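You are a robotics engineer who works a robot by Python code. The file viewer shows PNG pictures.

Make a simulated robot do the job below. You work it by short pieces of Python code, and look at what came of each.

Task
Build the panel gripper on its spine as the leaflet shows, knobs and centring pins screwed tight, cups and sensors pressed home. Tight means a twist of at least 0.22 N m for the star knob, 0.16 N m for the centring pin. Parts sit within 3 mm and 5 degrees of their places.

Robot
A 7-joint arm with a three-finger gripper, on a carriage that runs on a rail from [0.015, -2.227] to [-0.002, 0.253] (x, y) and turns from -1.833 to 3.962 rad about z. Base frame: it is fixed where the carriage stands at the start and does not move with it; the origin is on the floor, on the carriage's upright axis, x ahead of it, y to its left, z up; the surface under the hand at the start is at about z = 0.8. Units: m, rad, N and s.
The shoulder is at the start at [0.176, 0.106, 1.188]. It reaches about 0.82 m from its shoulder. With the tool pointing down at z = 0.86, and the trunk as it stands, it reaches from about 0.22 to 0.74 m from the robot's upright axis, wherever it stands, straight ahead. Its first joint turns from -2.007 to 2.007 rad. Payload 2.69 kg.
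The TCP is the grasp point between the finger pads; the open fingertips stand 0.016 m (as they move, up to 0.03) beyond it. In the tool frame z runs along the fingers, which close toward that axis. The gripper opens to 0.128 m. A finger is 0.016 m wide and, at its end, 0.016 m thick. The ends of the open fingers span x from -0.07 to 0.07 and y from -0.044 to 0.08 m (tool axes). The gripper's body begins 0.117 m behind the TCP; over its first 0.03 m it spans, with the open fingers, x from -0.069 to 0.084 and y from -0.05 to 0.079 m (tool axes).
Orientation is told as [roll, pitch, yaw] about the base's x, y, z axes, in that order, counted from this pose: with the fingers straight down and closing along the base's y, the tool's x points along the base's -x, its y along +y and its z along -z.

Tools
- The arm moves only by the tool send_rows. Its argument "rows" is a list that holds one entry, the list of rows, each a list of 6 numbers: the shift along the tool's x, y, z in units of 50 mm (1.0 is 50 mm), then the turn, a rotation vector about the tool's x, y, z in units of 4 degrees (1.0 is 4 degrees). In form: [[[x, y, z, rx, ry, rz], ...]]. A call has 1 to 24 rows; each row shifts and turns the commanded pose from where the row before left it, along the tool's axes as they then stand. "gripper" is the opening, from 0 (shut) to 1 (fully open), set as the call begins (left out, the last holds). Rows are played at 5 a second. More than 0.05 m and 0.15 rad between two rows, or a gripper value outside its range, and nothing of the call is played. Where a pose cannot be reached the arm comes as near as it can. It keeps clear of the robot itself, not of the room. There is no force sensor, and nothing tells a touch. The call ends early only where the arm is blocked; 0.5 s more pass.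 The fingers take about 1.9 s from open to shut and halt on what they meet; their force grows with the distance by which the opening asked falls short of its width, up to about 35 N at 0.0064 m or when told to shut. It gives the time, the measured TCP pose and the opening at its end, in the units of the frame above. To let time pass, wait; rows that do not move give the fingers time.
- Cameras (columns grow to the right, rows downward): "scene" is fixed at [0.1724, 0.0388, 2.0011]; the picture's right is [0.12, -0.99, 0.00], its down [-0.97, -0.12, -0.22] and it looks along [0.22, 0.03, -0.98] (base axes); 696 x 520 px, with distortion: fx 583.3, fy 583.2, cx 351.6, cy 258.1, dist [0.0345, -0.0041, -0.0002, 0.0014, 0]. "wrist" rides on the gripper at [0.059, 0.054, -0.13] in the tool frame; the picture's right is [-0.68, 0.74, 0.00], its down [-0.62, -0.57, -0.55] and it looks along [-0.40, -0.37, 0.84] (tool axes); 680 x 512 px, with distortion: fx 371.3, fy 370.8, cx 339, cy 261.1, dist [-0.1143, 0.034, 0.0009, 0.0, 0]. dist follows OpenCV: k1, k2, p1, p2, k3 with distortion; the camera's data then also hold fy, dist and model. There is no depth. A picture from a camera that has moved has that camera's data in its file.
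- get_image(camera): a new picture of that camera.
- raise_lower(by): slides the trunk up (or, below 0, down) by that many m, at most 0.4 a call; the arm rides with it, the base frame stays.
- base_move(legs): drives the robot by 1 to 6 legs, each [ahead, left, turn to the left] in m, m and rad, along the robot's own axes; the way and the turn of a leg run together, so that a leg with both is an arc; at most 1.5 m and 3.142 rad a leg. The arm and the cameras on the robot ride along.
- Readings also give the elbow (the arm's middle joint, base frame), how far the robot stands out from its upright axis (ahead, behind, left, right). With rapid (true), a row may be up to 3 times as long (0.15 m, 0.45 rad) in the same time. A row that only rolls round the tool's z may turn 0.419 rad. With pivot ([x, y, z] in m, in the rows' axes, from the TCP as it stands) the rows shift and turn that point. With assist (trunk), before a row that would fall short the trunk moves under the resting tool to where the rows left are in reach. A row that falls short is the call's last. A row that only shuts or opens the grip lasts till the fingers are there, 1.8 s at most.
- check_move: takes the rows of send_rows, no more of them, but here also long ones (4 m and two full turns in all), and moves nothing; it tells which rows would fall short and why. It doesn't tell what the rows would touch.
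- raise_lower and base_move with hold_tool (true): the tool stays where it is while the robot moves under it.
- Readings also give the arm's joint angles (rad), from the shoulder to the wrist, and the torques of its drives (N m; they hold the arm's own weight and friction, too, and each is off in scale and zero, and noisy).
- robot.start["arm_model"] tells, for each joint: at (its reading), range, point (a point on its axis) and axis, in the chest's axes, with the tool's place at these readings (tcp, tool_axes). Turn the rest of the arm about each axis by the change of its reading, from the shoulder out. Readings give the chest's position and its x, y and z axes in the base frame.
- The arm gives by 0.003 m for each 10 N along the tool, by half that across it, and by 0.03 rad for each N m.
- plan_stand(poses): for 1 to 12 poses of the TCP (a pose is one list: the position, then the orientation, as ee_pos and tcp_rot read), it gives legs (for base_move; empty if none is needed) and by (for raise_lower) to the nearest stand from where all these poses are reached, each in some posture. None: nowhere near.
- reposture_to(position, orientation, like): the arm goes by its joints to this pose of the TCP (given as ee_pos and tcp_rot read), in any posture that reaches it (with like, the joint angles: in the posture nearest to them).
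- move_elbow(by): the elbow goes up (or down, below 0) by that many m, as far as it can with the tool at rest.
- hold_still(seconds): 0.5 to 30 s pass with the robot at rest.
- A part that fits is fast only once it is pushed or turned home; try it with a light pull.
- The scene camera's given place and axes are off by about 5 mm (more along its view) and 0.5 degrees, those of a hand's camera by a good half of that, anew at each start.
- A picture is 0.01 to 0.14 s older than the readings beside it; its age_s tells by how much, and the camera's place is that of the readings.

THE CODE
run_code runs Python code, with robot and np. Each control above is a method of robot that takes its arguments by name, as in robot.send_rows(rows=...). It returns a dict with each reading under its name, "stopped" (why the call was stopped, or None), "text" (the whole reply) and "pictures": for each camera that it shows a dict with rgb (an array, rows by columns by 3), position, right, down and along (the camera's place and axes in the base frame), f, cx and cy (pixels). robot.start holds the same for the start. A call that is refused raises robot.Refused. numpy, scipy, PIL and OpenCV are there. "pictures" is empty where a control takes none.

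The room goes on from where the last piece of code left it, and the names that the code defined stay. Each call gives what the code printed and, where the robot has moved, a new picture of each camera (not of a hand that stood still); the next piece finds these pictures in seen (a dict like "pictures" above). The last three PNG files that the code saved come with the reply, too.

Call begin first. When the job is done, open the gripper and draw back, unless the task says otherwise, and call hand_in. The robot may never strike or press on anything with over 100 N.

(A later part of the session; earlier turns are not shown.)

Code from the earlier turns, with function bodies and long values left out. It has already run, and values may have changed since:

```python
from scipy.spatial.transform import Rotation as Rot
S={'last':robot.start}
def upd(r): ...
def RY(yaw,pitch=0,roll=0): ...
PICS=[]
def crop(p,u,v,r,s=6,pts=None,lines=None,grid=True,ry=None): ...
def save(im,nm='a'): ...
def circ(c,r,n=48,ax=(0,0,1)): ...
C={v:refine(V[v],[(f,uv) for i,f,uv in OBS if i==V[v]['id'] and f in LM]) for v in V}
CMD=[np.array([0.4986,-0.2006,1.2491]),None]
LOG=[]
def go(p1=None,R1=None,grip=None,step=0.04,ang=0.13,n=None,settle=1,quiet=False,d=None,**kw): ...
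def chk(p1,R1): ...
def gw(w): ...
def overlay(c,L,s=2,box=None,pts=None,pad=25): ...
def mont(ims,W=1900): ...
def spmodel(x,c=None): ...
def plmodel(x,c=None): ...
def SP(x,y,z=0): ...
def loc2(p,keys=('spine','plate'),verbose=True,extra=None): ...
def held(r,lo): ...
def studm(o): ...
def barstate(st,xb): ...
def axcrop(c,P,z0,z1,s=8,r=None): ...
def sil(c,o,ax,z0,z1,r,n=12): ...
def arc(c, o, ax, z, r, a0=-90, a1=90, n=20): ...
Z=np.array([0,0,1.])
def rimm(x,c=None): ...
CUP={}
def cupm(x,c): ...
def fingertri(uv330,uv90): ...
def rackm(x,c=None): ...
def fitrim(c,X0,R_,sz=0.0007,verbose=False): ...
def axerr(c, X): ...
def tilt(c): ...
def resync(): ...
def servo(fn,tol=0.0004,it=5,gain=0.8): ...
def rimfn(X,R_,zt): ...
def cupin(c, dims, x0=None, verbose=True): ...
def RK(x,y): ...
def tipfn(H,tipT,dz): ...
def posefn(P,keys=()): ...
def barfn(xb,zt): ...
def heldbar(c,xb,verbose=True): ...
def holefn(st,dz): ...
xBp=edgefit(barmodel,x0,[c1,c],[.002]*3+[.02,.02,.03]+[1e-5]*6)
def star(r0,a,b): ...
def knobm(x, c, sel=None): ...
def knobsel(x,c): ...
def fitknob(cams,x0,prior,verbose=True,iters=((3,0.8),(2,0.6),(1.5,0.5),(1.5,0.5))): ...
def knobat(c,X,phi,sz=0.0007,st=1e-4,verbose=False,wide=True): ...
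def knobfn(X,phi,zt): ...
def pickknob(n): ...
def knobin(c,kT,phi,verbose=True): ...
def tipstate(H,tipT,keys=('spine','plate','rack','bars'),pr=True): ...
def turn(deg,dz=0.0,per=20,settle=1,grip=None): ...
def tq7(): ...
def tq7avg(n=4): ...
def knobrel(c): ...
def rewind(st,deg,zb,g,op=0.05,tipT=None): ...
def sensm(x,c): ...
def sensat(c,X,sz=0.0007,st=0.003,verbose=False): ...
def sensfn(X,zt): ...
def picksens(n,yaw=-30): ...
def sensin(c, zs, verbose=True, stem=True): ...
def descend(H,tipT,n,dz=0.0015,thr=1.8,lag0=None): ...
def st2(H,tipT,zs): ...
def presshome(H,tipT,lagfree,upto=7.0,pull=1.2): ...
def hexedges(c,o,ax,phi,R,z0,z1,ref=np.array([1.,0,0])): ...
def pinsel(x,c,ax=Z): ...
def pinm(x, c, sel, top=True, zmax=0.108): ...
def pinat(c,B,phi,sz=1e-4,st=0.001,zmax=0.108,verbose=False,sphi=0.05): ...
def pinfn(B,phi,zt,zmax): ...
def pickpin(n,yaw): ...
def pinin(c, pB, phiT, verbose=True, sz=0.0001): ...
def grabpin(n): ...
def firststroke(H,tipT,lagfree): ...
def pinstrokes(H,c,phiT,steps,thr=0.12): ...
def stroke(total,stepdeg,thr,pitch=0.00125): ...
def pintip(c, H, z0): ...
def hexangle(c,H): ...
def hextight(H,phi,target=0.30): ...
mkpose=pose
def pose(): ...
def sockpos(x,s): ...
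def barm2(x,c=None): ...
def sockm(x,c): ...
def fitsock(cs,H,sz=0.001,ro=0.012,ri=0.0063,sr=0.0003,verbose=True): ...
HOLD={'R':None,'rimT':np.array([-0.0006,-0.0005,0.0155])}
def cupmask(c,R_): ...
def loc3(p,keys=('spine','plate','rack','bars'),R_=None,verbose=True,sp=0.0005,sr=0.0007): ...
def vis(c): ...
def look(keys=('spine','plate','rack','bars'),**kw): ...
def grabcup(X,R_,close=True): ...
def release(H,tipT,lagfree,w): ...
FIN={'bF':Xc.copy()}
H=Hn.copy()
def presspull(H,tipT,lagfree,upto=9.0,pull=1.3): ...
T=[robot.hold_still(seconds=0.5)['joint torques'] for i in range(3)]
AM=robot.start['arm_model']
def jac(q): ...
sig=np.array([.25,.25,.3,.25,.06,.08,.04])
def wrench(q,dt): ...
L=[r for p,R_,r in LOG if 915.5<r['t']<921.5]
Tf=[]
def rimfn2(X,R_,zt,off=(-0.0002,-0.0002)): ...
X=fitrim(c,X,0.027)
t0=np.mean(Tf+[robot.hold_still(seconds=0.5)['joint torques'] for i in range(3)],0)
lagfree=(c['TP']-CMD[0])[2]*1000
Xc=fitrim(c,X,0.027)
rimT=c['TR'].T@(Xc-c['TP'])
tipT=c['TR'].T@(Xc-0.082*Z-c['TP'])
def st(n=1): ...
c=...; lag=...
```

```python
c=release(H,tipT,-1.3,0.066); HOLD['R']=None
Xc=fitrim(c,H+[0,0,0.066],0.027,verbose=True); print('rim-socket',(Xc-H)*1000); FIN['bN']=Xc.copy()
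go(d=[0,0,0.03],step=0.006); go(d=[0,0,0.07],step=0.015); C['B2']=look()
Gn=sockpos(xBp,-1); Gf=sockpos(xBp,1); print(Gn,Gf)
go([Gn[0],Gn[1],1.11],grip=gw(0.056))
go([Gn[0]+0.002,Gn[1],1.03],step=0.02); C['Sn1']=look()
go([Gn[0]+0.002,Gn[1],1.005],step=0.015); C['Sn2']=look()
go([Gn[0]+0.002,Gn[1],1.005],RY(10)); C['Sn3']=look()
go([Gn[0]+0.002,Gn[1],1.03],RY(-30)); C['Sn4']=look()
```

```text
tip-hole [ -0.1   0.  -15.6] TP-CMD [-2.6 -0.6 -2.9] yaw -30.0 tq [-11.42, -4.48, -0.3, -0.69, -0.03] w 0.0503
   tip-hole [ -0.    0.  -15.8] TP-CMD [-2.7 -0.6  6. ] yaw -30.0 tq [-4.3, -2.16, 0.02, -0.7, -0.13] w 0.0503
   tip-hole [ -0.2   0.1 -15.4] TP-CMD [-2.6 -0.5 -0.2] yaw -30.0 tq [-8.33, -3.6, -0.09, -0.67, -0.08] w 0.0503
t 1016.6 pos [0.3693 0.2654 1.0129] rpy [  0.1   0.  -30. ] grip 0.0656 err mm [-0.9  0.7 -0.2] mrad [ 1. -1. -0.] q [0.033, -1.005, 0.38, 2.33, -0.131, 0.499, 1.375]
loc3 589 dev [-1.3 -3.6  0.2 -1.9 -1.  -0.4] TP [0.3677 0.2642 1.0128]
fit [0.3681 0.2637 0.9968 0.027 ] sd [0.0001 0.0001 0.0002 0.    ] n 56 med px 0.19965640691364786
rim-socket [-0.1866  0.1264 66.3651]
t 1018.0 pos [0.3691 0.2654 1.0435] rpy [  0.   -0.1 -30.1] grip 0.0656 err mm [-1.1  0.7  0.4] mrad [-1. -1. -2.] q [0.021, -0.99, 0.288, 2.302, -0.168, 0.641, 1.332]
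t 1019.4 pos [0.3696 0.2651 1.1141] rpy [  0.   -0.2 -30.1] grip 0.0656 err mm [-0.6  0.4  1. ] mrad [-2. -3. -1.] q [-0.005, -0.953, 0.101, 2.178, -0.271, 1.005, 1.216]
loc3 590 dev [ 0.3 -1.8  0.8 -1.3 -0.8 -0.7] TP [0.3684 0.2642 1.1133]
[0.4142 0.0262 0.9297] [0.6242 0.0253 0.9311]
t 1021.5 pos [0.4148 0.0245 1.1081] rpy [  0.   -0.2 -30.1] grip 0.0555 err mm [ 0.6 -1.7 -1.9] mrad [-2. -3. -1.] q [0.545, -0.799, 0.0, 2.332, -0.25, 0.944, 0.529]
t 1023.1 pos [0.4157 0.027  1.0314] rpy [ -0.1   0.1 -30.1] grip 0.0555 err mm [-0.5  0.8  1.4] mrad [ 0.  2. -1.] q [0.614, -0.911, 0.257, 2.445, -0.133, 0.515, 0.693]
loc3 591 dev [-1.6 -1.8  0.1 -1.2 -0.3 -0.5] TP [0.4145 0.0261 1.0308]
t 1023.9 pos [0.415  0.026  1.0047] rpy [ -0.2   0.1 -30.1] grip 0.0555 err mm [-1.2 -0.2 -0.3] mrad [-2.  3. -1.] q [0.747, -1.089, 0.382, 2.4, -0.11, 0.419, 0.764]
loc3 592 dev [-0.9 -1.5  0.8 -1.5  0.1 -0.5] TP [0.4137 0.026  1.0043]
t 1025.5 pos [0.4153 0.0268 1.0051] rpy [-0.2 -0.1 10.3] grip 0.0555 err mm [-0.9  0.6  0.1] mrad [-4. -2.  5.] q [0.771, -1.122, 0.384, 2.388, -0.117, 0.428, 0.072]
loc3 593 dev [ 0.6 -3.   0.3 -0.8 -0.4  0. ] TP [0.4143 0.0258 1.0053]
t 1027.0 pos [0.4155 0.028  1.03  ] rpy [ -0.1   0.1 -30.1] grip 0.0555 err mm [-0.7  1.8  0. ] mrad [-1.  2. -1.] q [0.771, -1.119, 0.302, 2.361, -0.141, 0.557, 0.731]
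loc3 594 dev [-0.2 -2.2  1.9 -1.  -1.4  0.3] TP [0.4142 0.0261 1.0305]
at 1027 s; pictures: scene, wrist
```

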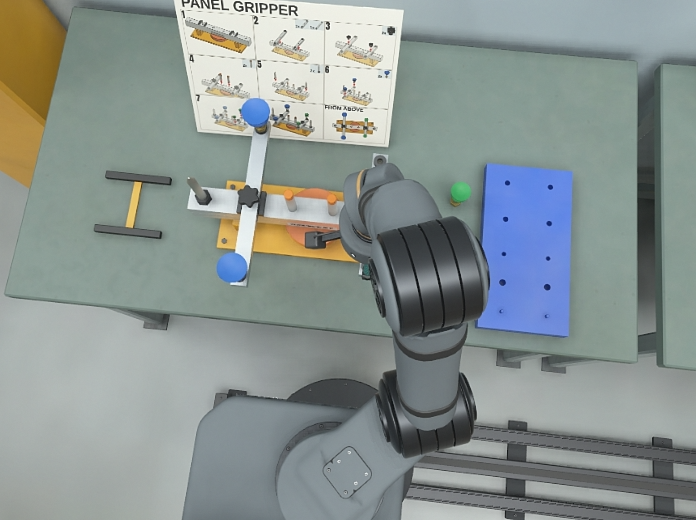

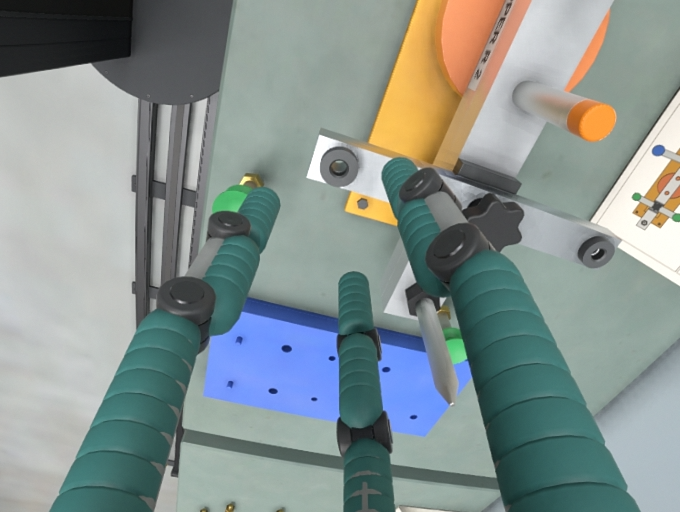

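```python
go(d=[0,0,0.07],step=0.025)
go([Gf[0]+0.002,Gf[1],1.10])
go([Gf[0]+0.002,Gf[1],1.03],step=0.02); C['Sf1']=look()
go([Gf[0]+0.002,Gf[1],1.0],step=0.015); C['Sf2']=look()
go([Gf[0]+0.002,Gf[1],1.0],RY(-80)); C['Sf3']=look()
go([Gf[0]+0.002,Gf[1],1.03],RY(-30)); C['Sf4']=look()
ims=[]
for nm,H in(('Sf',Gf),('Sn',Gn)):
    cs=[C[nm+str(i)] for i in(1,2,3,4)]
    x=fitsock(cs,H)
    for c in cs:
        c3=loc3(PICS[c['id']],R_=0.020,verbose=False)
        print('  ',((fitsock([c],x[:3],1e-5,x[3],x[4],1e-5,False)[:3]-x[:3])*1000).round(2),((fitsock([c3],x[:3],1e-5,x[3],x[4],1e-5,False)[:3]-x[:3])*1000).round(2))
        ims.append(overlay(c,[circ(x[:3],x[3],40),circ(x[:3],x[4],30)],s=6,pad=12))
    if nm=='Sf': Gf=x[:3]
    else: Gn=x[:3]
save(mont(ims,1800),'a'); print(Gf,Gn,np.linalg.norm(Gf-Gn))
go(d=[0,0,0.07],step=0.025)
go([0.5985,-0.1438,1.10],RY(-60),grip=gw(0.049))
go([0.5985,-0.1438,0.97],step=0.02)
c=look(); X=fitrim(c,CUP['gF'][:3],0.020,verbose=True); print(X,CUP['gF'])
save(overlay(c,[circ(X,0.020,60)],s=4,pad=60),'b')
```

```text
t 1028.3 pos [0.4136 0.0253 1.1016] rpy [ -0.1   0.2 -30.1] grip 0.0555 err mm [-2.6 -0.9  1.6] mrad [-0.  4. -1.] q [0.737, -1.073, 0.096, 2.255, -0.244, 0.925, 0.618]
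t 1030.2 pos [0.6261 0.0266 1.0987] rpy [ -0.1   0.2 -30.1] grip 0.0555 err mm [-0.1  1.3 -1.3] mrad [-0.  4. -1.] q [0.475, -0.592, 0.653, 1.347, -0.38, 1.349, 0.26]
t 1031.4 pos [0.6259 0.0275 1.0307] rpy [ -0.1   0.2 -30.1] grip 0.0555 err mm [-0.3  2.2  0.7] mrad [-0.  4. -1.] q [0.508, -0.634, 0.766, 1.442, -0.297, 1.094, 0.356]
loc3 595 dev [-2.2 -1.2 -0.  -0.2 -0.7 -1. ] TP [0.626  0.0262 1.0292]
t 1032.2 pos [0.6255 0.0266 0.9994] rpy [ -0.1   0.2 -30.1] grip 0.0555 err mm [-0.7  1.3 -0.6] mrad [-0.  4. -1.] q [0.545, -0.682, 0.829, 1.445, -0.274, 1.018, 0.393]
loc3 596 dev [-1.8 -1.3  0.3 -0.7  0.2 -0.1] TP [0.6256 0.0263 0.9997]
t 1034.1 pos [0.6238 0.0258 0.999 ] rpy [ -0.2   0.1 -80. ] grip 0.0555 err mm [-2.4  0.5 -1. ] mrad [1. 3. 0.] q [0.49, -0.611, 0.812, 1.489, -0.264, 0.986, 1.255]
loc3 597 dev [-4.2 -1.4  0.1 -0.8  0.2 -0.7] TP [0.6239 0.0258 0.9979]
t 1035.9 pos [0.6258 0.026  1.0297] rpy [ -0.2  -0.1 -29.9] grip 0.0555 err mm [-0.4  0.7 -0.3] mrad [-4. -0.  3.] q [0.506, -0.634, 0.759, 1.449, -0.3, 1.094, 0.354]
loc3 598 dev [-2.2 -0.5  0.7 -0.8 -0.5 -0.2] TP [0.6255 0.0253 1.0291]
fit [0.6244 0.0253 0.9311 0.0124 0.0063] sd [0.     0.0001 0.0002 0.0001 0.    ] n 233 med px 0.1647733764467861
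   [-0.03  0.05  0.  ] [-0.08  0.1   0.  ]
   [ 0.01 -0.01  0.  ] [-0.    0.01  0.  ]
   [-0.   -0.01 -0.  ] [ 0.08 -0.01 -0.  ]
   [ 0.01 -0.    0.  ] [-0.01  0.03  0.  ]
fit [0.4143 0.0263 0.9302 0.0125 0.0064] sd [0.0001 0.0001 0.0003 0.0001 0.    ] n 231 med px 0.04353573763537386
   [-0.01 -0.02  0.  ] [ 0.03 -0.03  0.  ]
   [-0.01  0.03  0.  ] [ 0.1  -0.03  0.  ]
   [ 0.04 -0.06  0.  ] [ 0.34 -0.07  0.  ]
   [-0.01  0.03 -0.  ] [0.05 0.02 0.  ]
[0.6244 0.0253 0.9311] [0.4143 0.0263 0.9302] 0.21006382026478868
t 1037.1 pos [0.6269 0.0256 1.1   ] rpy [ -0.2  -0.1 -29.9] grip 0.0555 err mm [0.7 0.3 0. ] mrad [-4.  0.  2.] q [0.456, -0.567, 0.642, 1.356, -0.386, 1.351, 0.255]
t 1038.7 pos [ 0.5962 -0.1425  1.1002] rpy [  0.   -0.1 -60.1] grip 0.0484 err mm [-2.3  1.3  0.2] mrad [-2. -1. -2.] q [0.677, -0.454, 0.634, 1.377, -0.377, 1.333, 0.45]
t 1040.6 pos [ 0.5961 -0.1439  0.9681] rpy [ -0.2   0.1 -60.1] grip 0.0484 err mm [-2.4 -0.1 -1.9] mrad [-1.  4. -2.] q [0.702, -0.489, 0.873, 1.515, -0.236, 0.883, 0.606]
loc3 599 dev [-0.6 -1.8  1.2 -0.2 -0.2  0.3] TP [ 0.5969 -0.1442  0.9688]
fit [ 0.5972 -0.1436  0.8856  0.02  ] sd [0.0001 0.0002 0.0004 0.    ] n 58 med px 0.11898291007861243
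[ 0.5972 -0.1436  0.8856] [ 0.5971 -0.1438  0.8854  0.0199]
at 1041 s; pictures: scene, wrist, a.png, b.png
```

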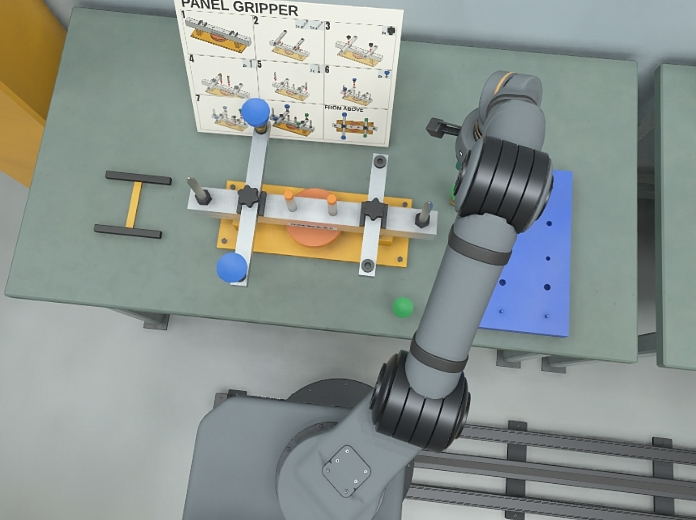

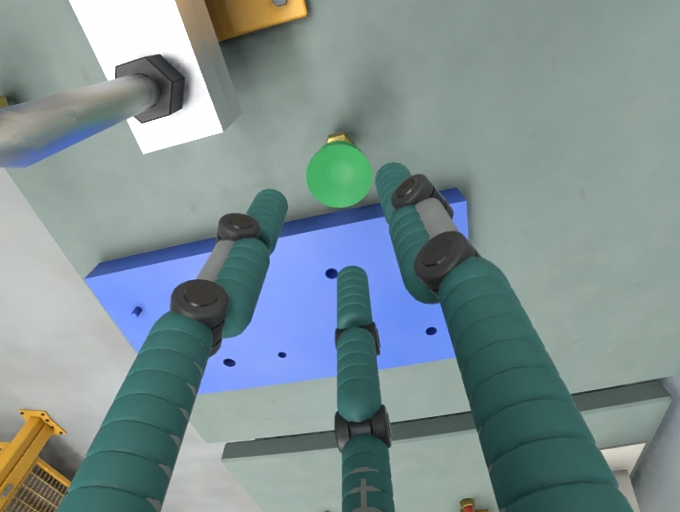

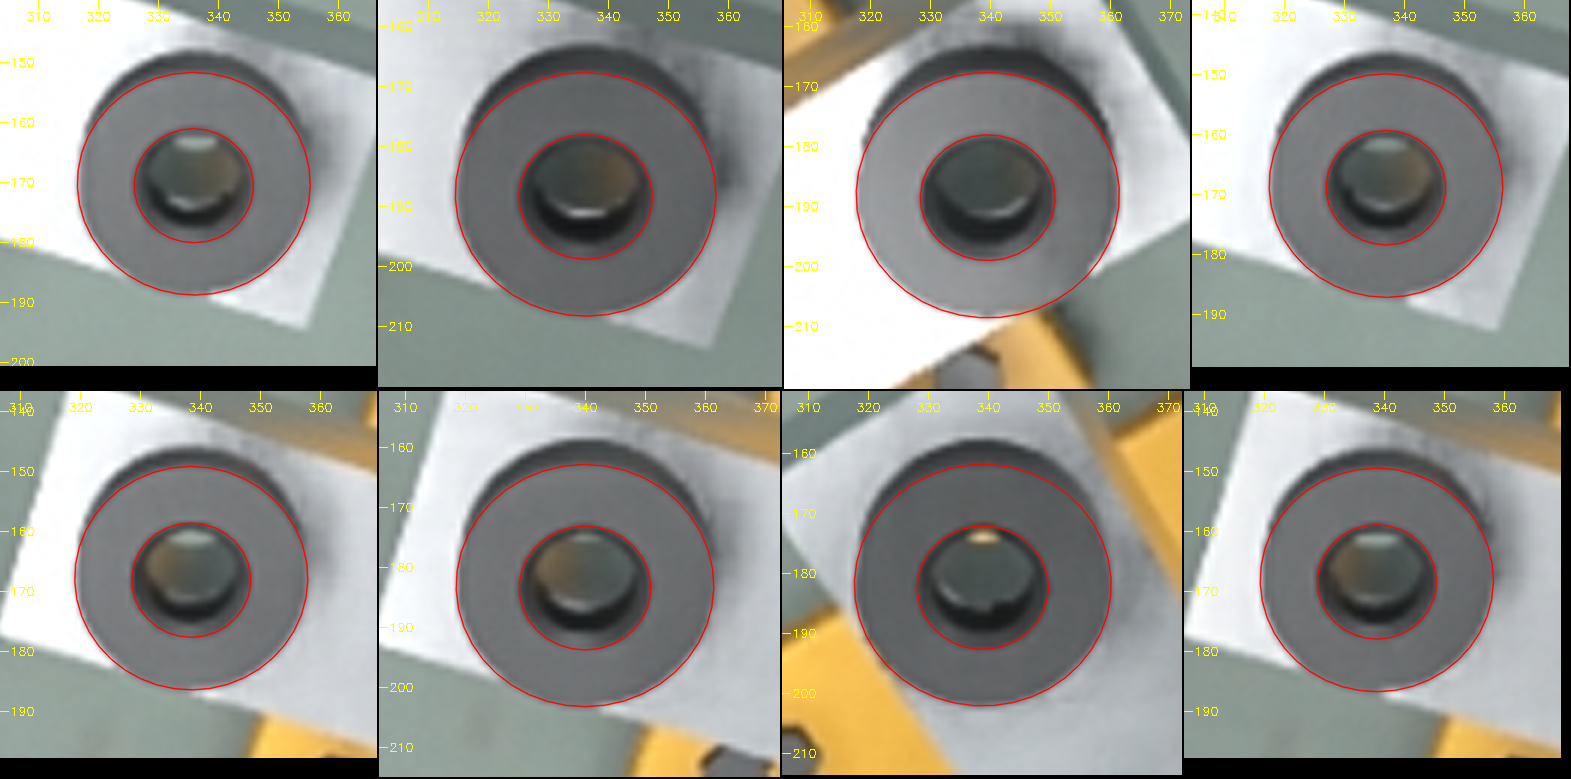

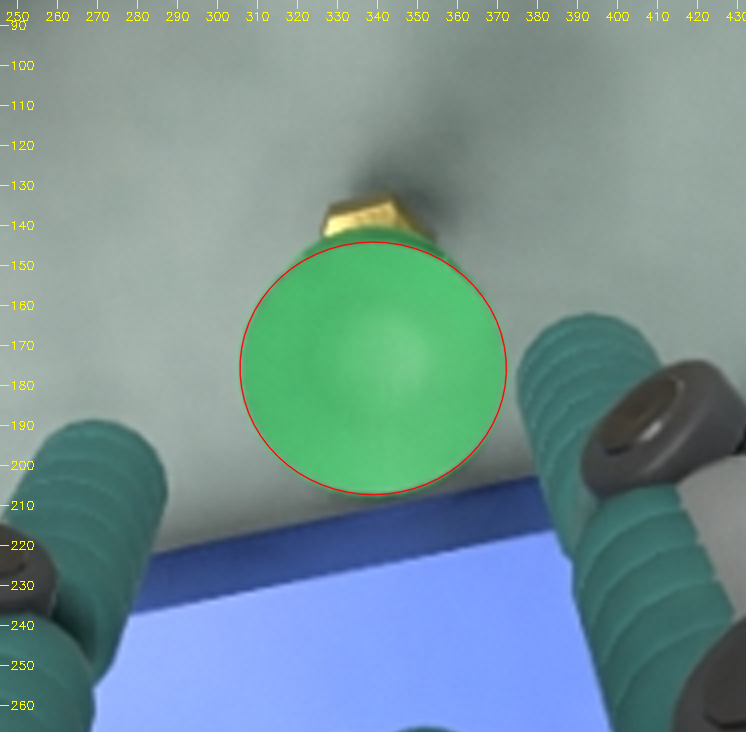

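```python
c0,c,X,Xc,rimT,tipT=grabcup(X,0.020)
HOLD['R']=0.020; HOLD['rimT']=rimT.copy(); cg=c
print('tip from pre-grip place',(cg['TR'].T@(X-0.082*Z-cg['TP'])*1000).round(2))
r=go(d=[0,0,0.012],step=0.002); held(r,0.033); c1=look()
save(mont([overlay(c0,[circ(X,0.020,60)],s=5,box=[280,150,400,280]),overlay(cg,[circ(Xc,0.020,60)],s=5,box=[280,150,400,280]),overlay(c1,[circ(rimT,0.020,60)@c1['TR'].T+c1['TP']],s=5,box=[280,150,400,280])],2000),'a')
```

```text
servo [-0.32  1.49  0.87] tilt mrad [-3.7 -1.2]
   servo [ 0.41 -0.02 -0.34] tilt mrad [-2.4 -1.8]
   servo [ 0.54 -0.29  0.69] tilt mrad [-3.5 -1.8]
   servo [ 0.27 -0.44 -0.58] tilt mrad [-2.7 -1.2]
   servo [-0.72 -0.01  0.59] tilt mrad [-3.9 -2. ]
   servo [0.24 0.65 0.08] tilt mrad [-2.9 -2. ]
   servo [-0.03 -0.65  0.07] tilt mrad [-3.4 -2.1]
before [ 0.5974 -0.1436  0.8859] tool [-0.54 -0.35 15.43]
t 1047.8 pos [ 0.5974 -0.1417  0.9011] rpy [ -0.3   0.  -59.9] grip 0.0377 err mm [-1.1  1.  -1.3] mrad [-3.  4.  1.] q [0.752, -0.559, 1.054, 1.466, -0.192, 0.723, 0.668]
loc3 607 dev [ 0.8 -0.2  0.2 -0.4 -0.4 -0.4] TP [ 0.5976 -0.1429  0.9013]
after [ 0.5977 -0.1416  0.8868] rimT [ 1.07  0.83 14.47] tipT [ 1.08  1.14 96.47]
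tip from pre-grip place [-0.57 -0.15 97.43]
t 1049.3 pos [ 0.5955 -0.1413  0.9146] rpy [ -0.3  -0.1 -59.9] grip 0.0377 err mm [-3.   1.4  0.2] mrad [-3.  4.  1.] q [0.752, -0.562, 1.018, 1.487, -0.197, 0.742, 0.667]
loc3 608 dev [-0.1 -0.9 -0.3  0.9  0.3 -0.5] TP [ 0.5965 -0.1416  0.9139]
at 1049 s; pictures: scene, wrist, a.png
```

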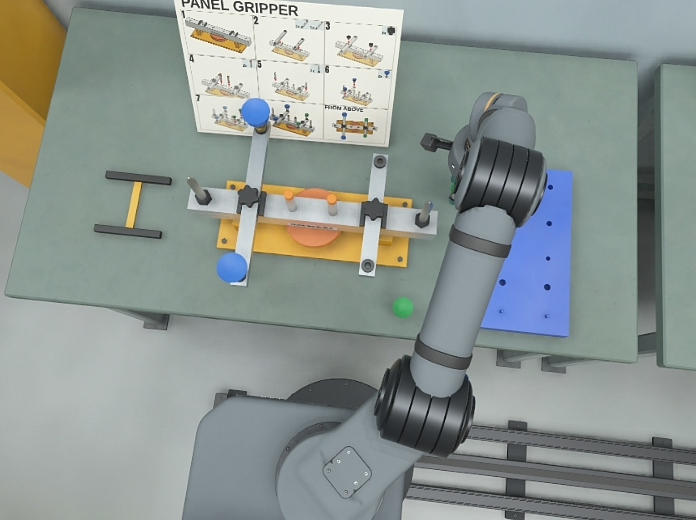

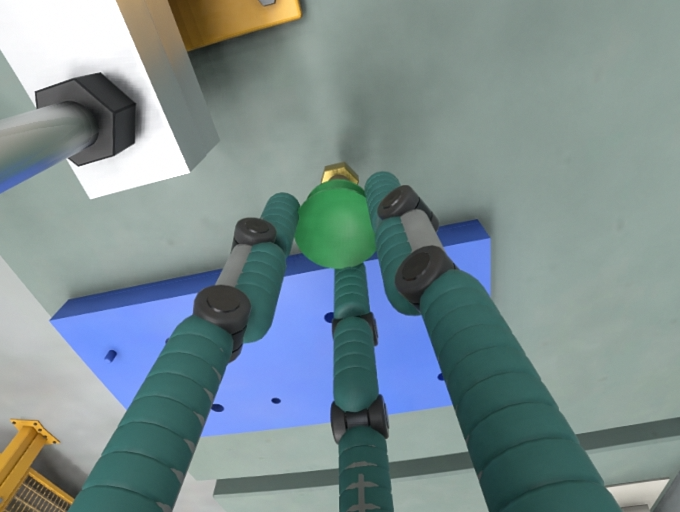

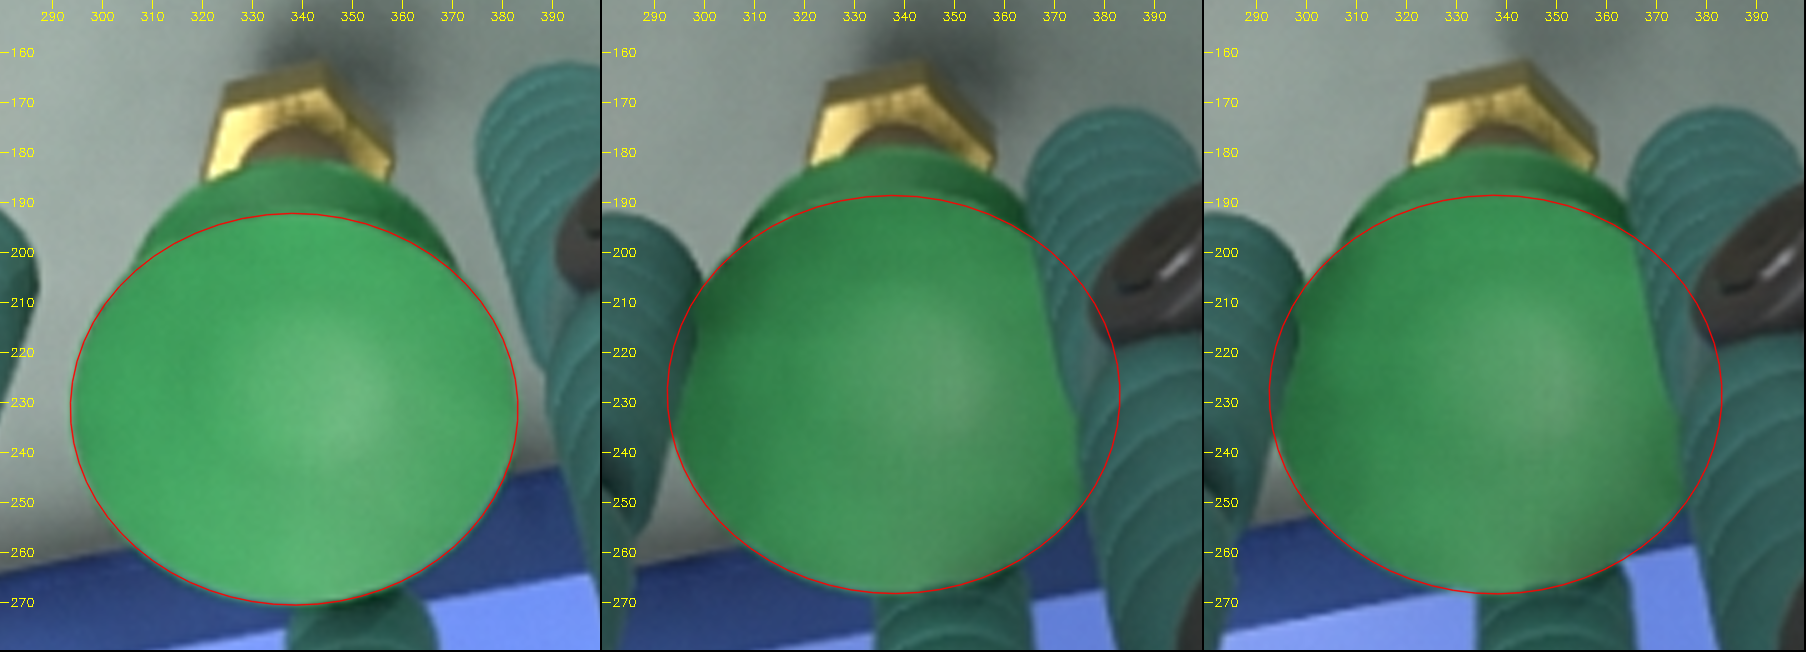

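```python
def upright(yaw,rimT,tipT):
    a=(tipT-rimT)/np.linalg.norm(tipT-rimT); v=np.cross(a,[0,0,1.]); return RY(yaw)@Rot.from_rotvec(v/np.linalg.norm(v)*np.arcsin(np.linalg.norm(v))).as_matrix()
rimT=np.array([0.00069,0.00048,0.01543]); tipT=np.array([-0.0007,-0.00015,0.0974]); HOLD['rimT']=rimT.copy()
Rg=upright(-30,rimT,tipT); print(Rg@(tipT-rimT))
H=Gf.copy()
r=go(d=[0,0,0.21],step=0.015); held(r,0.033)
r=go(np.r_[(H-Rg@tipT)[:2]+[0.001,0],1.125],Rg,step=0.02,ang=0.07); held(r,0.033)
r=go(H-Rg@tipT+[0.001,0,0.012],step=0.012); held(r,0.033); c2=look()
c=servo(tipfn(H,tipT,0.004),tol=0.0004,it=6); print('cup axis',c['TR']@(tipT-rimT)*1000)
save(mont([crop(k,338,210,65,4) for k in (cg,c1,c)]),'a')
```

```text
[-0.     0.    -0.082]
t 1052.7 pos [ 0.5967 -0.1422  1.1238] rpy [ -0.3   0.  -59.9] grip 0.0377 err mm [-1.8  0.5 -0.6] mrad [-3.  4.  1.] q [0.656, -0.433, 0.611, 1.325, -0.414, 1.431, 0.414]
t 1055.1 pos [0.6233 0.026  1.1234] rpy [  0.5   1.3 -30.1] grip 0.0377 err mm [-2.6  1.7 -1.6] mrad [ 3.  5. -2.] q [0.464, -0.564, 0.632, 1.271, -0.41, 1.485, 0.188]
t 1057.0 pos [0.6235 0.0241 1.0383] rpy [  0.5   1.3 -30.1] grip 0.0377 err mm [-2.4 -0.2 -2.2] mrad [ 3.  5. -2.] q [0.517, -0.63, 0.754, 1.421, -0.29, 1.15, 0.314]
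loc3 609 dev [-2.5  0.2  0.4 -0.5  0.4 -1.5] TP [0.6238 0.0245 1.0369]
   servo [ 1.6  -0.27 -4.32] tilt mrad [-15.5  15.7]
   servo [-0.07  0.17 -1.96] tilt mrad [-15.3  15.8]
   servo [ 0.15  0.12 -1.03] tilt mrad [-15.   15.7]
   servo [ 0.24 -0.55  0.14] tilt mrad [-14.   15.2]
   servo [ 0.15 -0.13 -0.08] tilt mrad [-14.   15.6]
cup axis [ -0.2612   0.0389 -81.9838]
at 1059 s; pictures: scene, wrist, a.png
```

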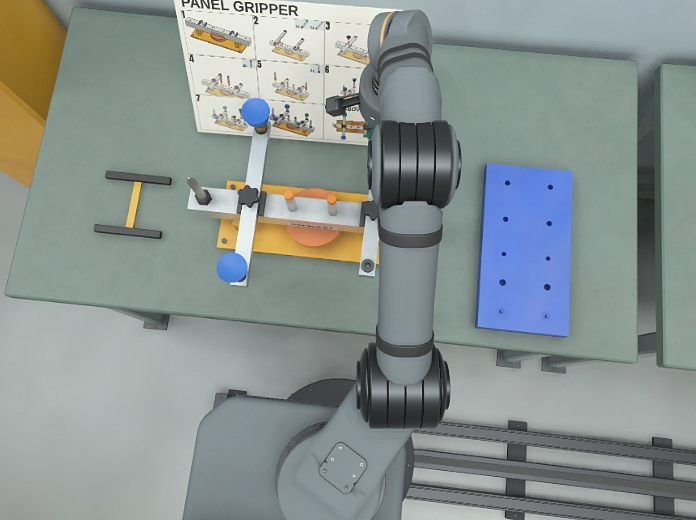

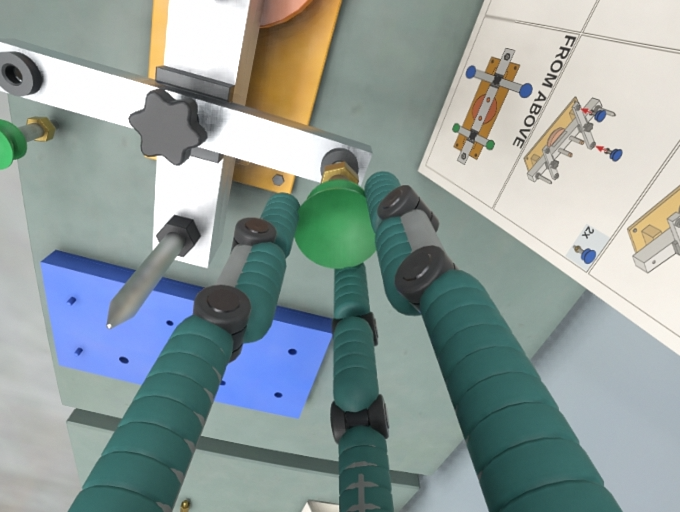

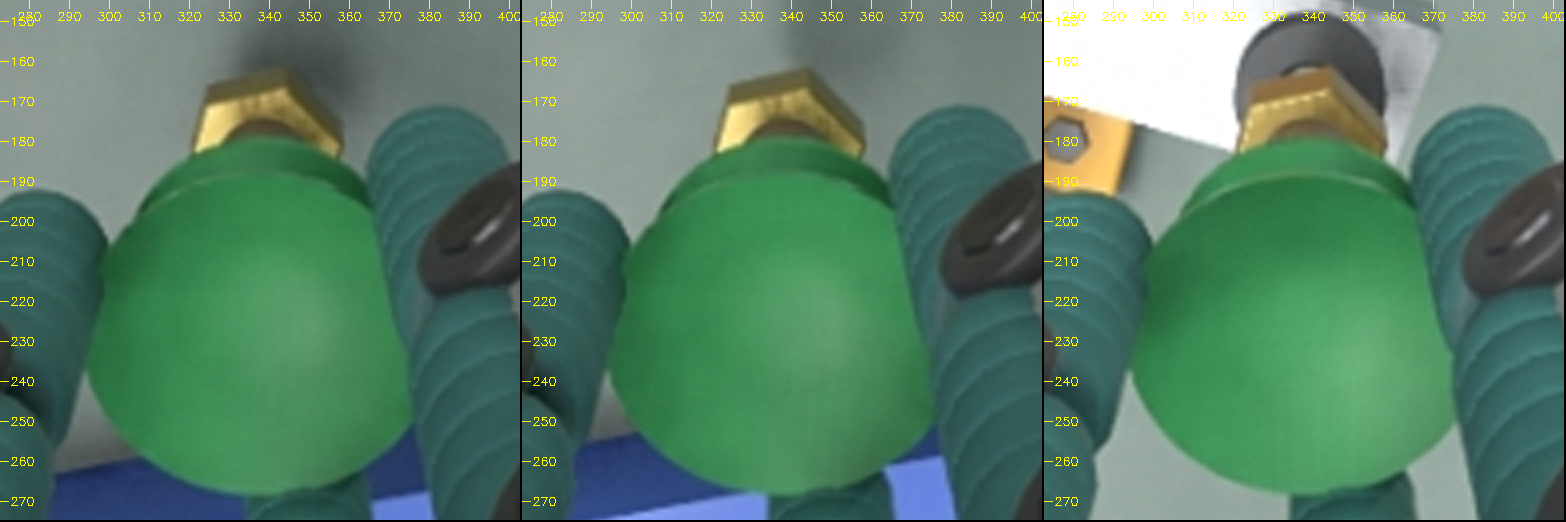

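```python
n0=len(LOG); ca=c
e,lag,c,lag0=descend(H,tipT,15,thr=2.0)
save(mont([overlay(k,[circ(H,0.0124,40)],s=4,box=[270,130,410,290]) for k in (ca,c)]),'a')
```

```text
tip-hole [-0.1  0.2  4.2] TP-CMD [-2.3  0.5 -2. ] yaw -30.2 tq [-15.04, -5.44, -0.03, -0.26, 0.0] w 0.0377
   tip-hole [-0.1  0.1  2.9] TP-CMD [-2.3  0.5 -1.9] yaw -30.2 tq [-15.33, -5.08, 0.04, -0.31, 0.01] w 0.0377
   tip-hole [1.1 0.2 1.3] TP-CMD [-1.   0.6 -2. ] yaw -30.1 tq [-15.68, -5.14, 0.0, -0.31, 0.01] w 0.0377
   tip-hole [ 0.7  0.1 -0.2] TP-CMD [-1.5  0.5 -2. ] yaw -30.3 tq [-15.56, -5.13, 0.03, -0.32, 0.01] w 0.0377
   tip-hole [ 0.8  0.1 -1.1] TP-CMD [-1.4  0.5 -1.3] yaw -30.3 tq [-15.47, -5.1, 0.05, -0.33, 0.0] w 0.0377
   tip-hole [ 0.7  0.1 -2.6] TP-CMD [-1.4  0.5 -1.4] yaw -30.2 tq [-14.93, -5.13, 0.04, -0.41, 0.0] w 0.0377
   tip-hole [ 0.4 -0.1 -4.1] TP-CMD [-1.6  0.4 -1.4] yaw -30.2 tq [-15.2, -5.62, 0.04, -0.29, -0.02] w 0.0377
   tip-hole [ 0.4 -0.1 -5.4] TP-CMD [-1.7  0.3 -1.2] yaw -30.2 tq [-15.16, -5.65, -0.02, -0.21, -0.05] w 0.0377
   tip-hole [ 0.5 -0.  -7.5] TP-CMD [-1.8  0.2 -1.8] yaw -30.3 tq [-15.09, -6.01, -0.02, -0.27, -0.06] w 0.0377
   tip-hole [ 0.4 -0.1 -8.8] TP-CMD [-1.8  0.3 -1.6] yaw -30.2 tq [-15.69, -5.32, -0.01, -0.29, -0.03] w 0.0377
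   tip-hole [  0.4  -0.1 -10.4] TP-CMD [-1.7  0.3 -1.7] yaw -30.2 tq [-15.26, -5.09, 0.03, -0.43, 0.02] w 0.0377
   tip-hole [  0.4   0.  -11.5] TP-CMD [-1.7  0.3 -1.3] yaw -30.2 tq [-15.47, -5.2, -0.04, -0.32, -0.03] w 0.0377
   tip-hole [  0.2   0.  -12.9] TP-CMD [-1.9  0.3 -1.1] yaw -30.2 tq [-15.24, -5.5, -0.01, -0.35, 0.0] w 0.0377
   tip-hole [  0.4  -0.  -14.6] TP-CMD [-1.4  0.3 -1.3] yaw -30.2 tq [-15.59, -5.6, -0.07, -0.55, -0.07] w 0.0377
   tip-hole [ -0.1  -0.2 -16.1] TP-CMD [-2.3  0.3 -1.3] yaw -30.2 tq [-15.37, -5.78, -0.03, -1.03, 0.07] w 0.0377
   tip-hole [ -0.1  -0.3 -16.1] TP-CMD [-2.4  0.3  0.1] yaw -30.2 tq [-13.89, -5.48, -0.02, -0.77, -0.07] w 0.0377
at 1067 s; pictures: scene, wrist, a.png
```

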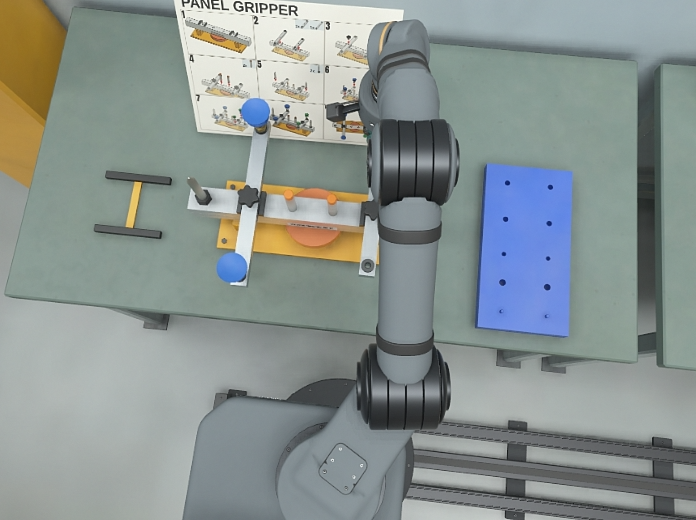

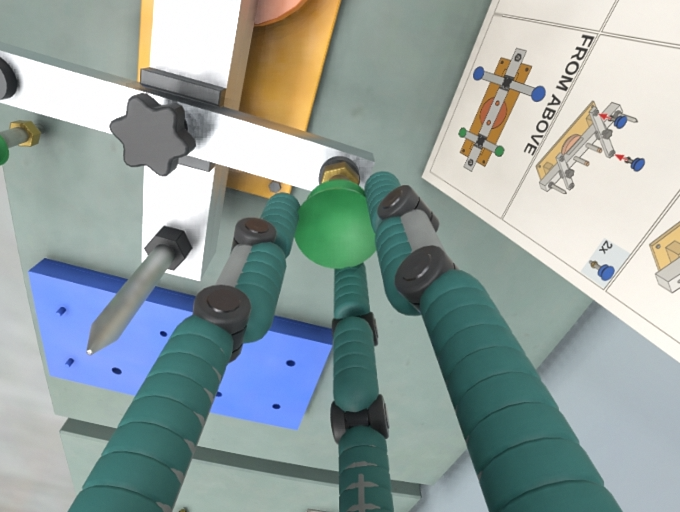

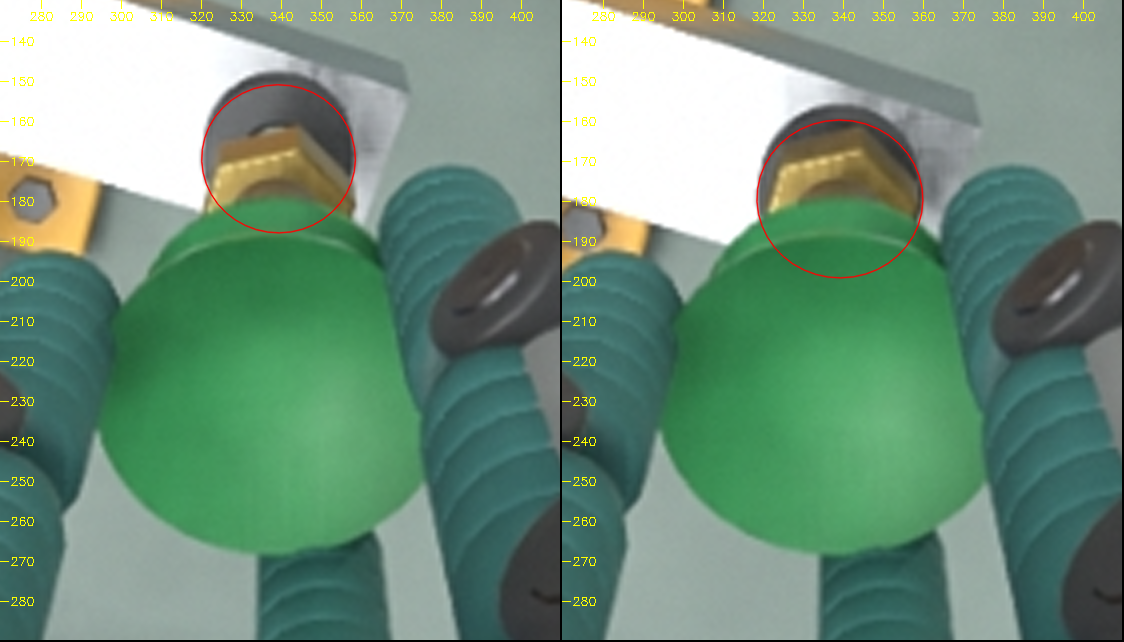

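```python
t0=np.mean([r['joint torques'] for p,R_,r in LOG[n0:n0+12]],0); lagfree=-1.6
def presstest(lagfree,Fp=20,Fq=3.8):
    e,lag,w,c=st(2)
    for i in range(7):
        go(d=[0,0,-0.002],step=0.001,quiet=True); e,lag,w,c=st()
        if w[2]<-Fp or lag[2]-lagfree>10: break
    z0=e[2]
    go(d=[0,0,(lag[2]-lagfree-0.7)/1000],step=0.002,quiet=True); st(2)
    for i in range(7):
        go(d=[0,0,0.0006],step=0.0006,quiet=True); e,lag,w,c=st(2)
        if w[2]>Fq or e[2]-z0>0.8: break
    print('seat',z0,'under pull',e[2],'F',w[2]); return c
c=presstest(lagfree)
save(mont([crop(k,338,210,65,4) for k in (cg,c)]),'a')
```

```text
tip-hole [  0.01  -0.17 -15.86] lag [-2.2  0.3  0.4] F [ 3.1  0.2 -4.2] M [0.04 0.29 0.03]
  tip-hole [  0.02  -0.17 -15.9 ] lag [-2.4  0.3  2.3] F [ 4.   0.4 -8.7] M [-0.05  1.01  0.05]
  tip-hole [ -0.04  -0.19 -16.04] lag [-2.3  0.3  4.2] F [  5.1   0.7 -14.2] M [0.02 0.73 0.03]
  tip-hole [ -0.03  -0.21 -16.06] lag [-2.4  0.3  6.2] F [  5.    0.5 -17.9] M [0.01 0.62 0.  ]
  tip-hole [  0.2   -0.13 -15.86] lag [-2.3  0.3  8.4] F [  3.    0.4 -21.5] M [ 0.1  -0.11 -0.01]
  tip-hole [  0.19  -0.16 -15.91] lag [-2.3  0.3 -1. ] F [ 1.6  0.1 -0.2] M [ 0.05 -0.52 -0.06]
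  tip-hole [  0.19  -0.15 -15.89] lag [-2.3  0.3 -1.5] F [3.4 0.3 0.1] M [0.01 0.23 0.01]
  tip-hole [  0.17  -0.18 -15.98] lag [-2.3  0.3 -2.2] F [3.4 0.1 2.8] M [-0.    0.31 -0.  ]
  tip-hole [  0.15  -0.17 -15.99] lag [-2.3  0.3 -2.8] F [1.9 0.1 4.8] M [ 0.03 -0.22 -0.02]
seat -15.860663112949203 under pull -15.993068543074362 F 4.761810191133718
at 1075 s; pictures: scene, wrist, a.png
```

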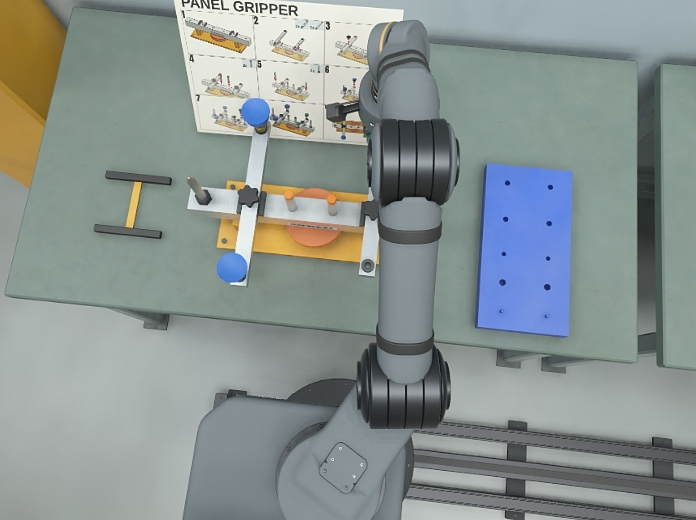

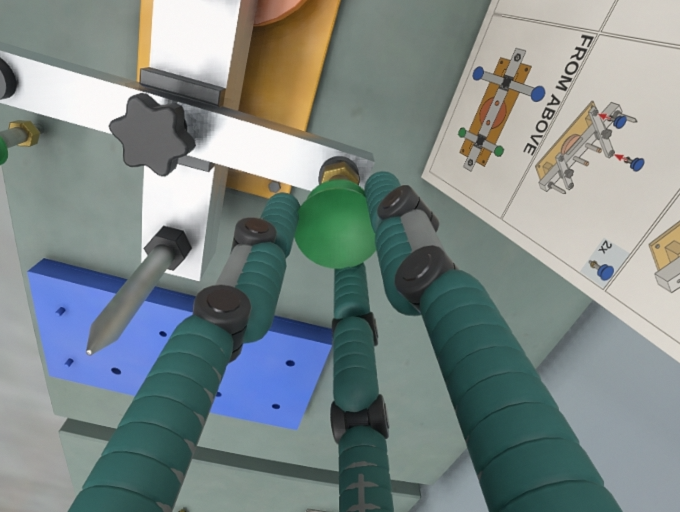

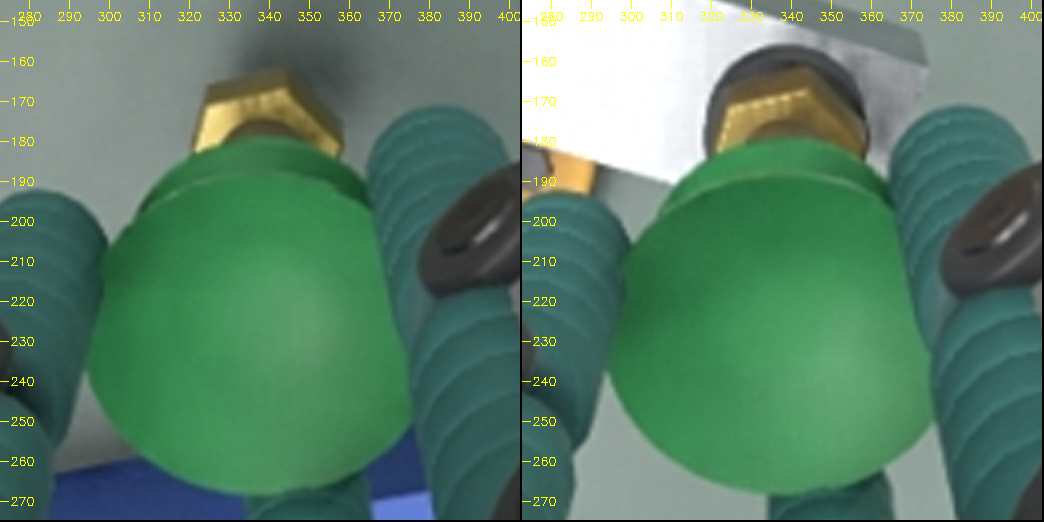

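```python
c=release(H,tipT,lagfree,0.052); HOLD['R']=None
Xc=fitrim(c,H+[0,0,0.066],0.020,verbose=True); print('rim-socket',(Xc-H)*1000); FIN['gF']=Xc.copy()
go(d=[0,0,0.03],step=0.006); go(CMD[0]+[0,0,0.08],RY(-30),step=0.015); C['G1']=look()
go([0.43,0.03,1.12],grip=gw(0.049))
chk([0.3495,-0.0497,1.10],RY(-30)); chk([0.3495,-0.0497,0.90],RY(-30))
print(robot.plan_stand(poses=[mkpose((0.3495,-0.0497,0.90),-30),mkpose((0.3495,-0.0497,1.10),-30),mkpose((0.414,0.026,1.0),-30)])['text'])
```

```text
tip-hole [  0.2  -0.1 -15.8] TP-CMD [-2.3  0.3 -2.6] yaw -30.1 tq [-18.0, -7.34, 0.05, -0.9, 0.0] w 0.0377
   tip-hole [  0.2  -0.1 -15.9] TP-CMD [-2.3  0.3  5.8] yaw -30.3 tq [-10.06, -3.15, -0.01, -0.69, -0.02] w 0.0377
   tip-hole [  0.1  -0.2 -16. ] TP-CMD [-2.3  0.3 -1. ] yaw -30.3 tq [-15.73, -6.56, -0.02, -0.82, -0.06] w 0.0377
t 1080.0 pos [0.6263 0.0245 1.0135] rpy [  0.5   1.1 -30.3] grip 0.0517 err mm [-1.1  0.7 -0. ] mrad [ 2.  2. -4.] q [0.517, -0.63, 0.803, 1.435, -0.265, 1.07, 0.337]
loc3 643 dev [-2.   0.   1.8 -1.1 -0.2 -0.5] TP [0.6262 0.0243 1.0128]
fit [0.6246 0.025  0.9968 0.02  ] sd [0.0001 0.0002 0.0003 0.    ] n 57 med px 0.13412873382830634
rim-socket [ 0.1577 -0.2325 65.7009]
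t 1081.3 pos [0.6272 0.0251 1.0443] rpy [  0.5   1.1 -30.3] grip 0.0517 err mm [-0.2  1.3  0.8] mrad [ 2.  2. -4.] q [0.501, -0.607, 0.745, 1.412, -0.297, 1.166, 0.304]
t 1083.1 pos [0.6254 0.0248 1.124 ] rpy [  0.    0.3 -30.1] grip 0.0517 err mm [-2.   1.   0.5] mrad [ 3.  4. -2.] q [0.433, -0.532, 0.621, 1.295, -0.421, 1.461, 0.202]
loc3 644 dev [-2.4  0.2  0.2 -0.1  0.1 -0.7] TP [0.6256 0.0244 1.1227]
t 1084.8 pos [0.4292 0.0327 1.1196] rpy [  0.1  -0.1 -30.3] grip 0.0488 err mm [-0.8  2.7 -0.4] mrad [-0. -2. -4.] q [0.67, -0.993, 0.068, 2.187, -0.279, 1.033, 0.574]
every row is in reach
every row is in reach
legs: []
by: 0.0
at 1085 s; pictures: scene, wrist
```

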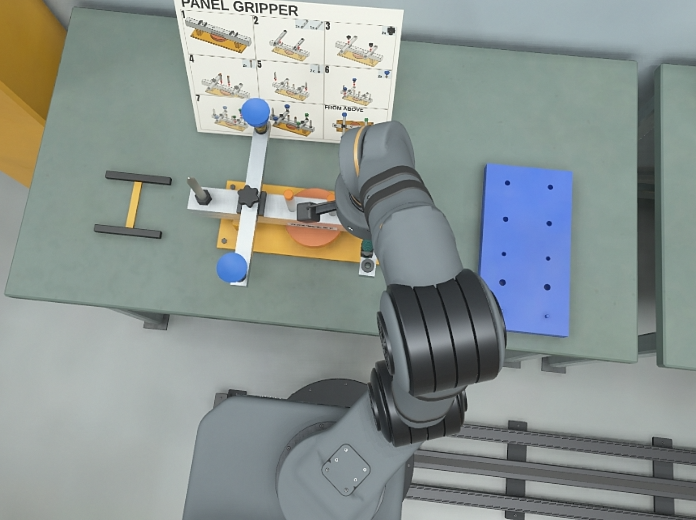

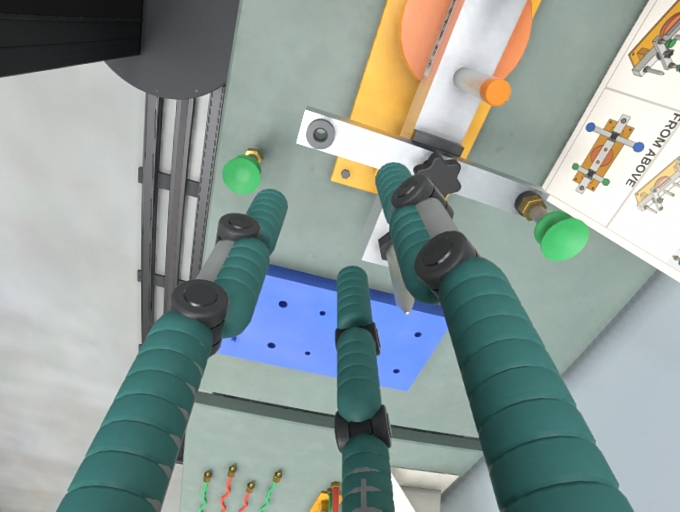

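```python
r=upd(robot.raise_lower(by=-0.13,hold_tool=True)); print(r['ee_pos'],r['stopped'],r['chest position'],r['joint angles']); resync()
go([0.3505,-0.0497,1.08],RY(-15))
go([0.3505,-0.0497,0.97],step=0.02)
c=look(); X=fitrim(c,CUP['gN'][:3],0.020,verbose=True); print(X,CUP['gN'])
save(overlay(c,[circ(X,0.020,60)],s=4,pad=60),'b')
```

```text
[0.4281, 0.0321, 1.1215] None [-0.0008, 0.0483, 1.1065] [0.658, -0.974, -0.045, 1.74, -0.536, 1.745, 0.304]
t 1089.1 pos [ 0.3502 -0.0483  1.0774] rpy [  0.1   0.1 -14.9] grip 0.0488 err mm [-0.3  1.4 -2.6] mrad [1. 1. 2.] q [1.051, -1.232, -0.182, 2.061, -0.436, 1.499, 0.005]
t 1090.9 pos [ 0.35   -0.0512  0.9708] rpy [ -0.1   0.1 -14.9] grip 0.0488 err mm [-0.5 -1.5  0.8] mrad [-0.  2.  2.] q [1.14, -1.332, 0.023, 2.349, -0.237, 0.901, 0.218]
loc3 646 dev [ 0.  -3.8  0.9 -1.1 -0.4 -1. ] TP [ 0.3493 -0.0514  0.9697]
fit [ 0.3486 -0.0499  0.8852  0.02  ] sd [0.0001 0.0002 0.0005 0.    ] n 54 med px 0.1778865471509449
[ 0.3486 -0.0499  0.8852] [ 0.3495 -0.0497  0.8855  0.02  ]
at 1091 s; pictures: scene, wrist, b.png
```

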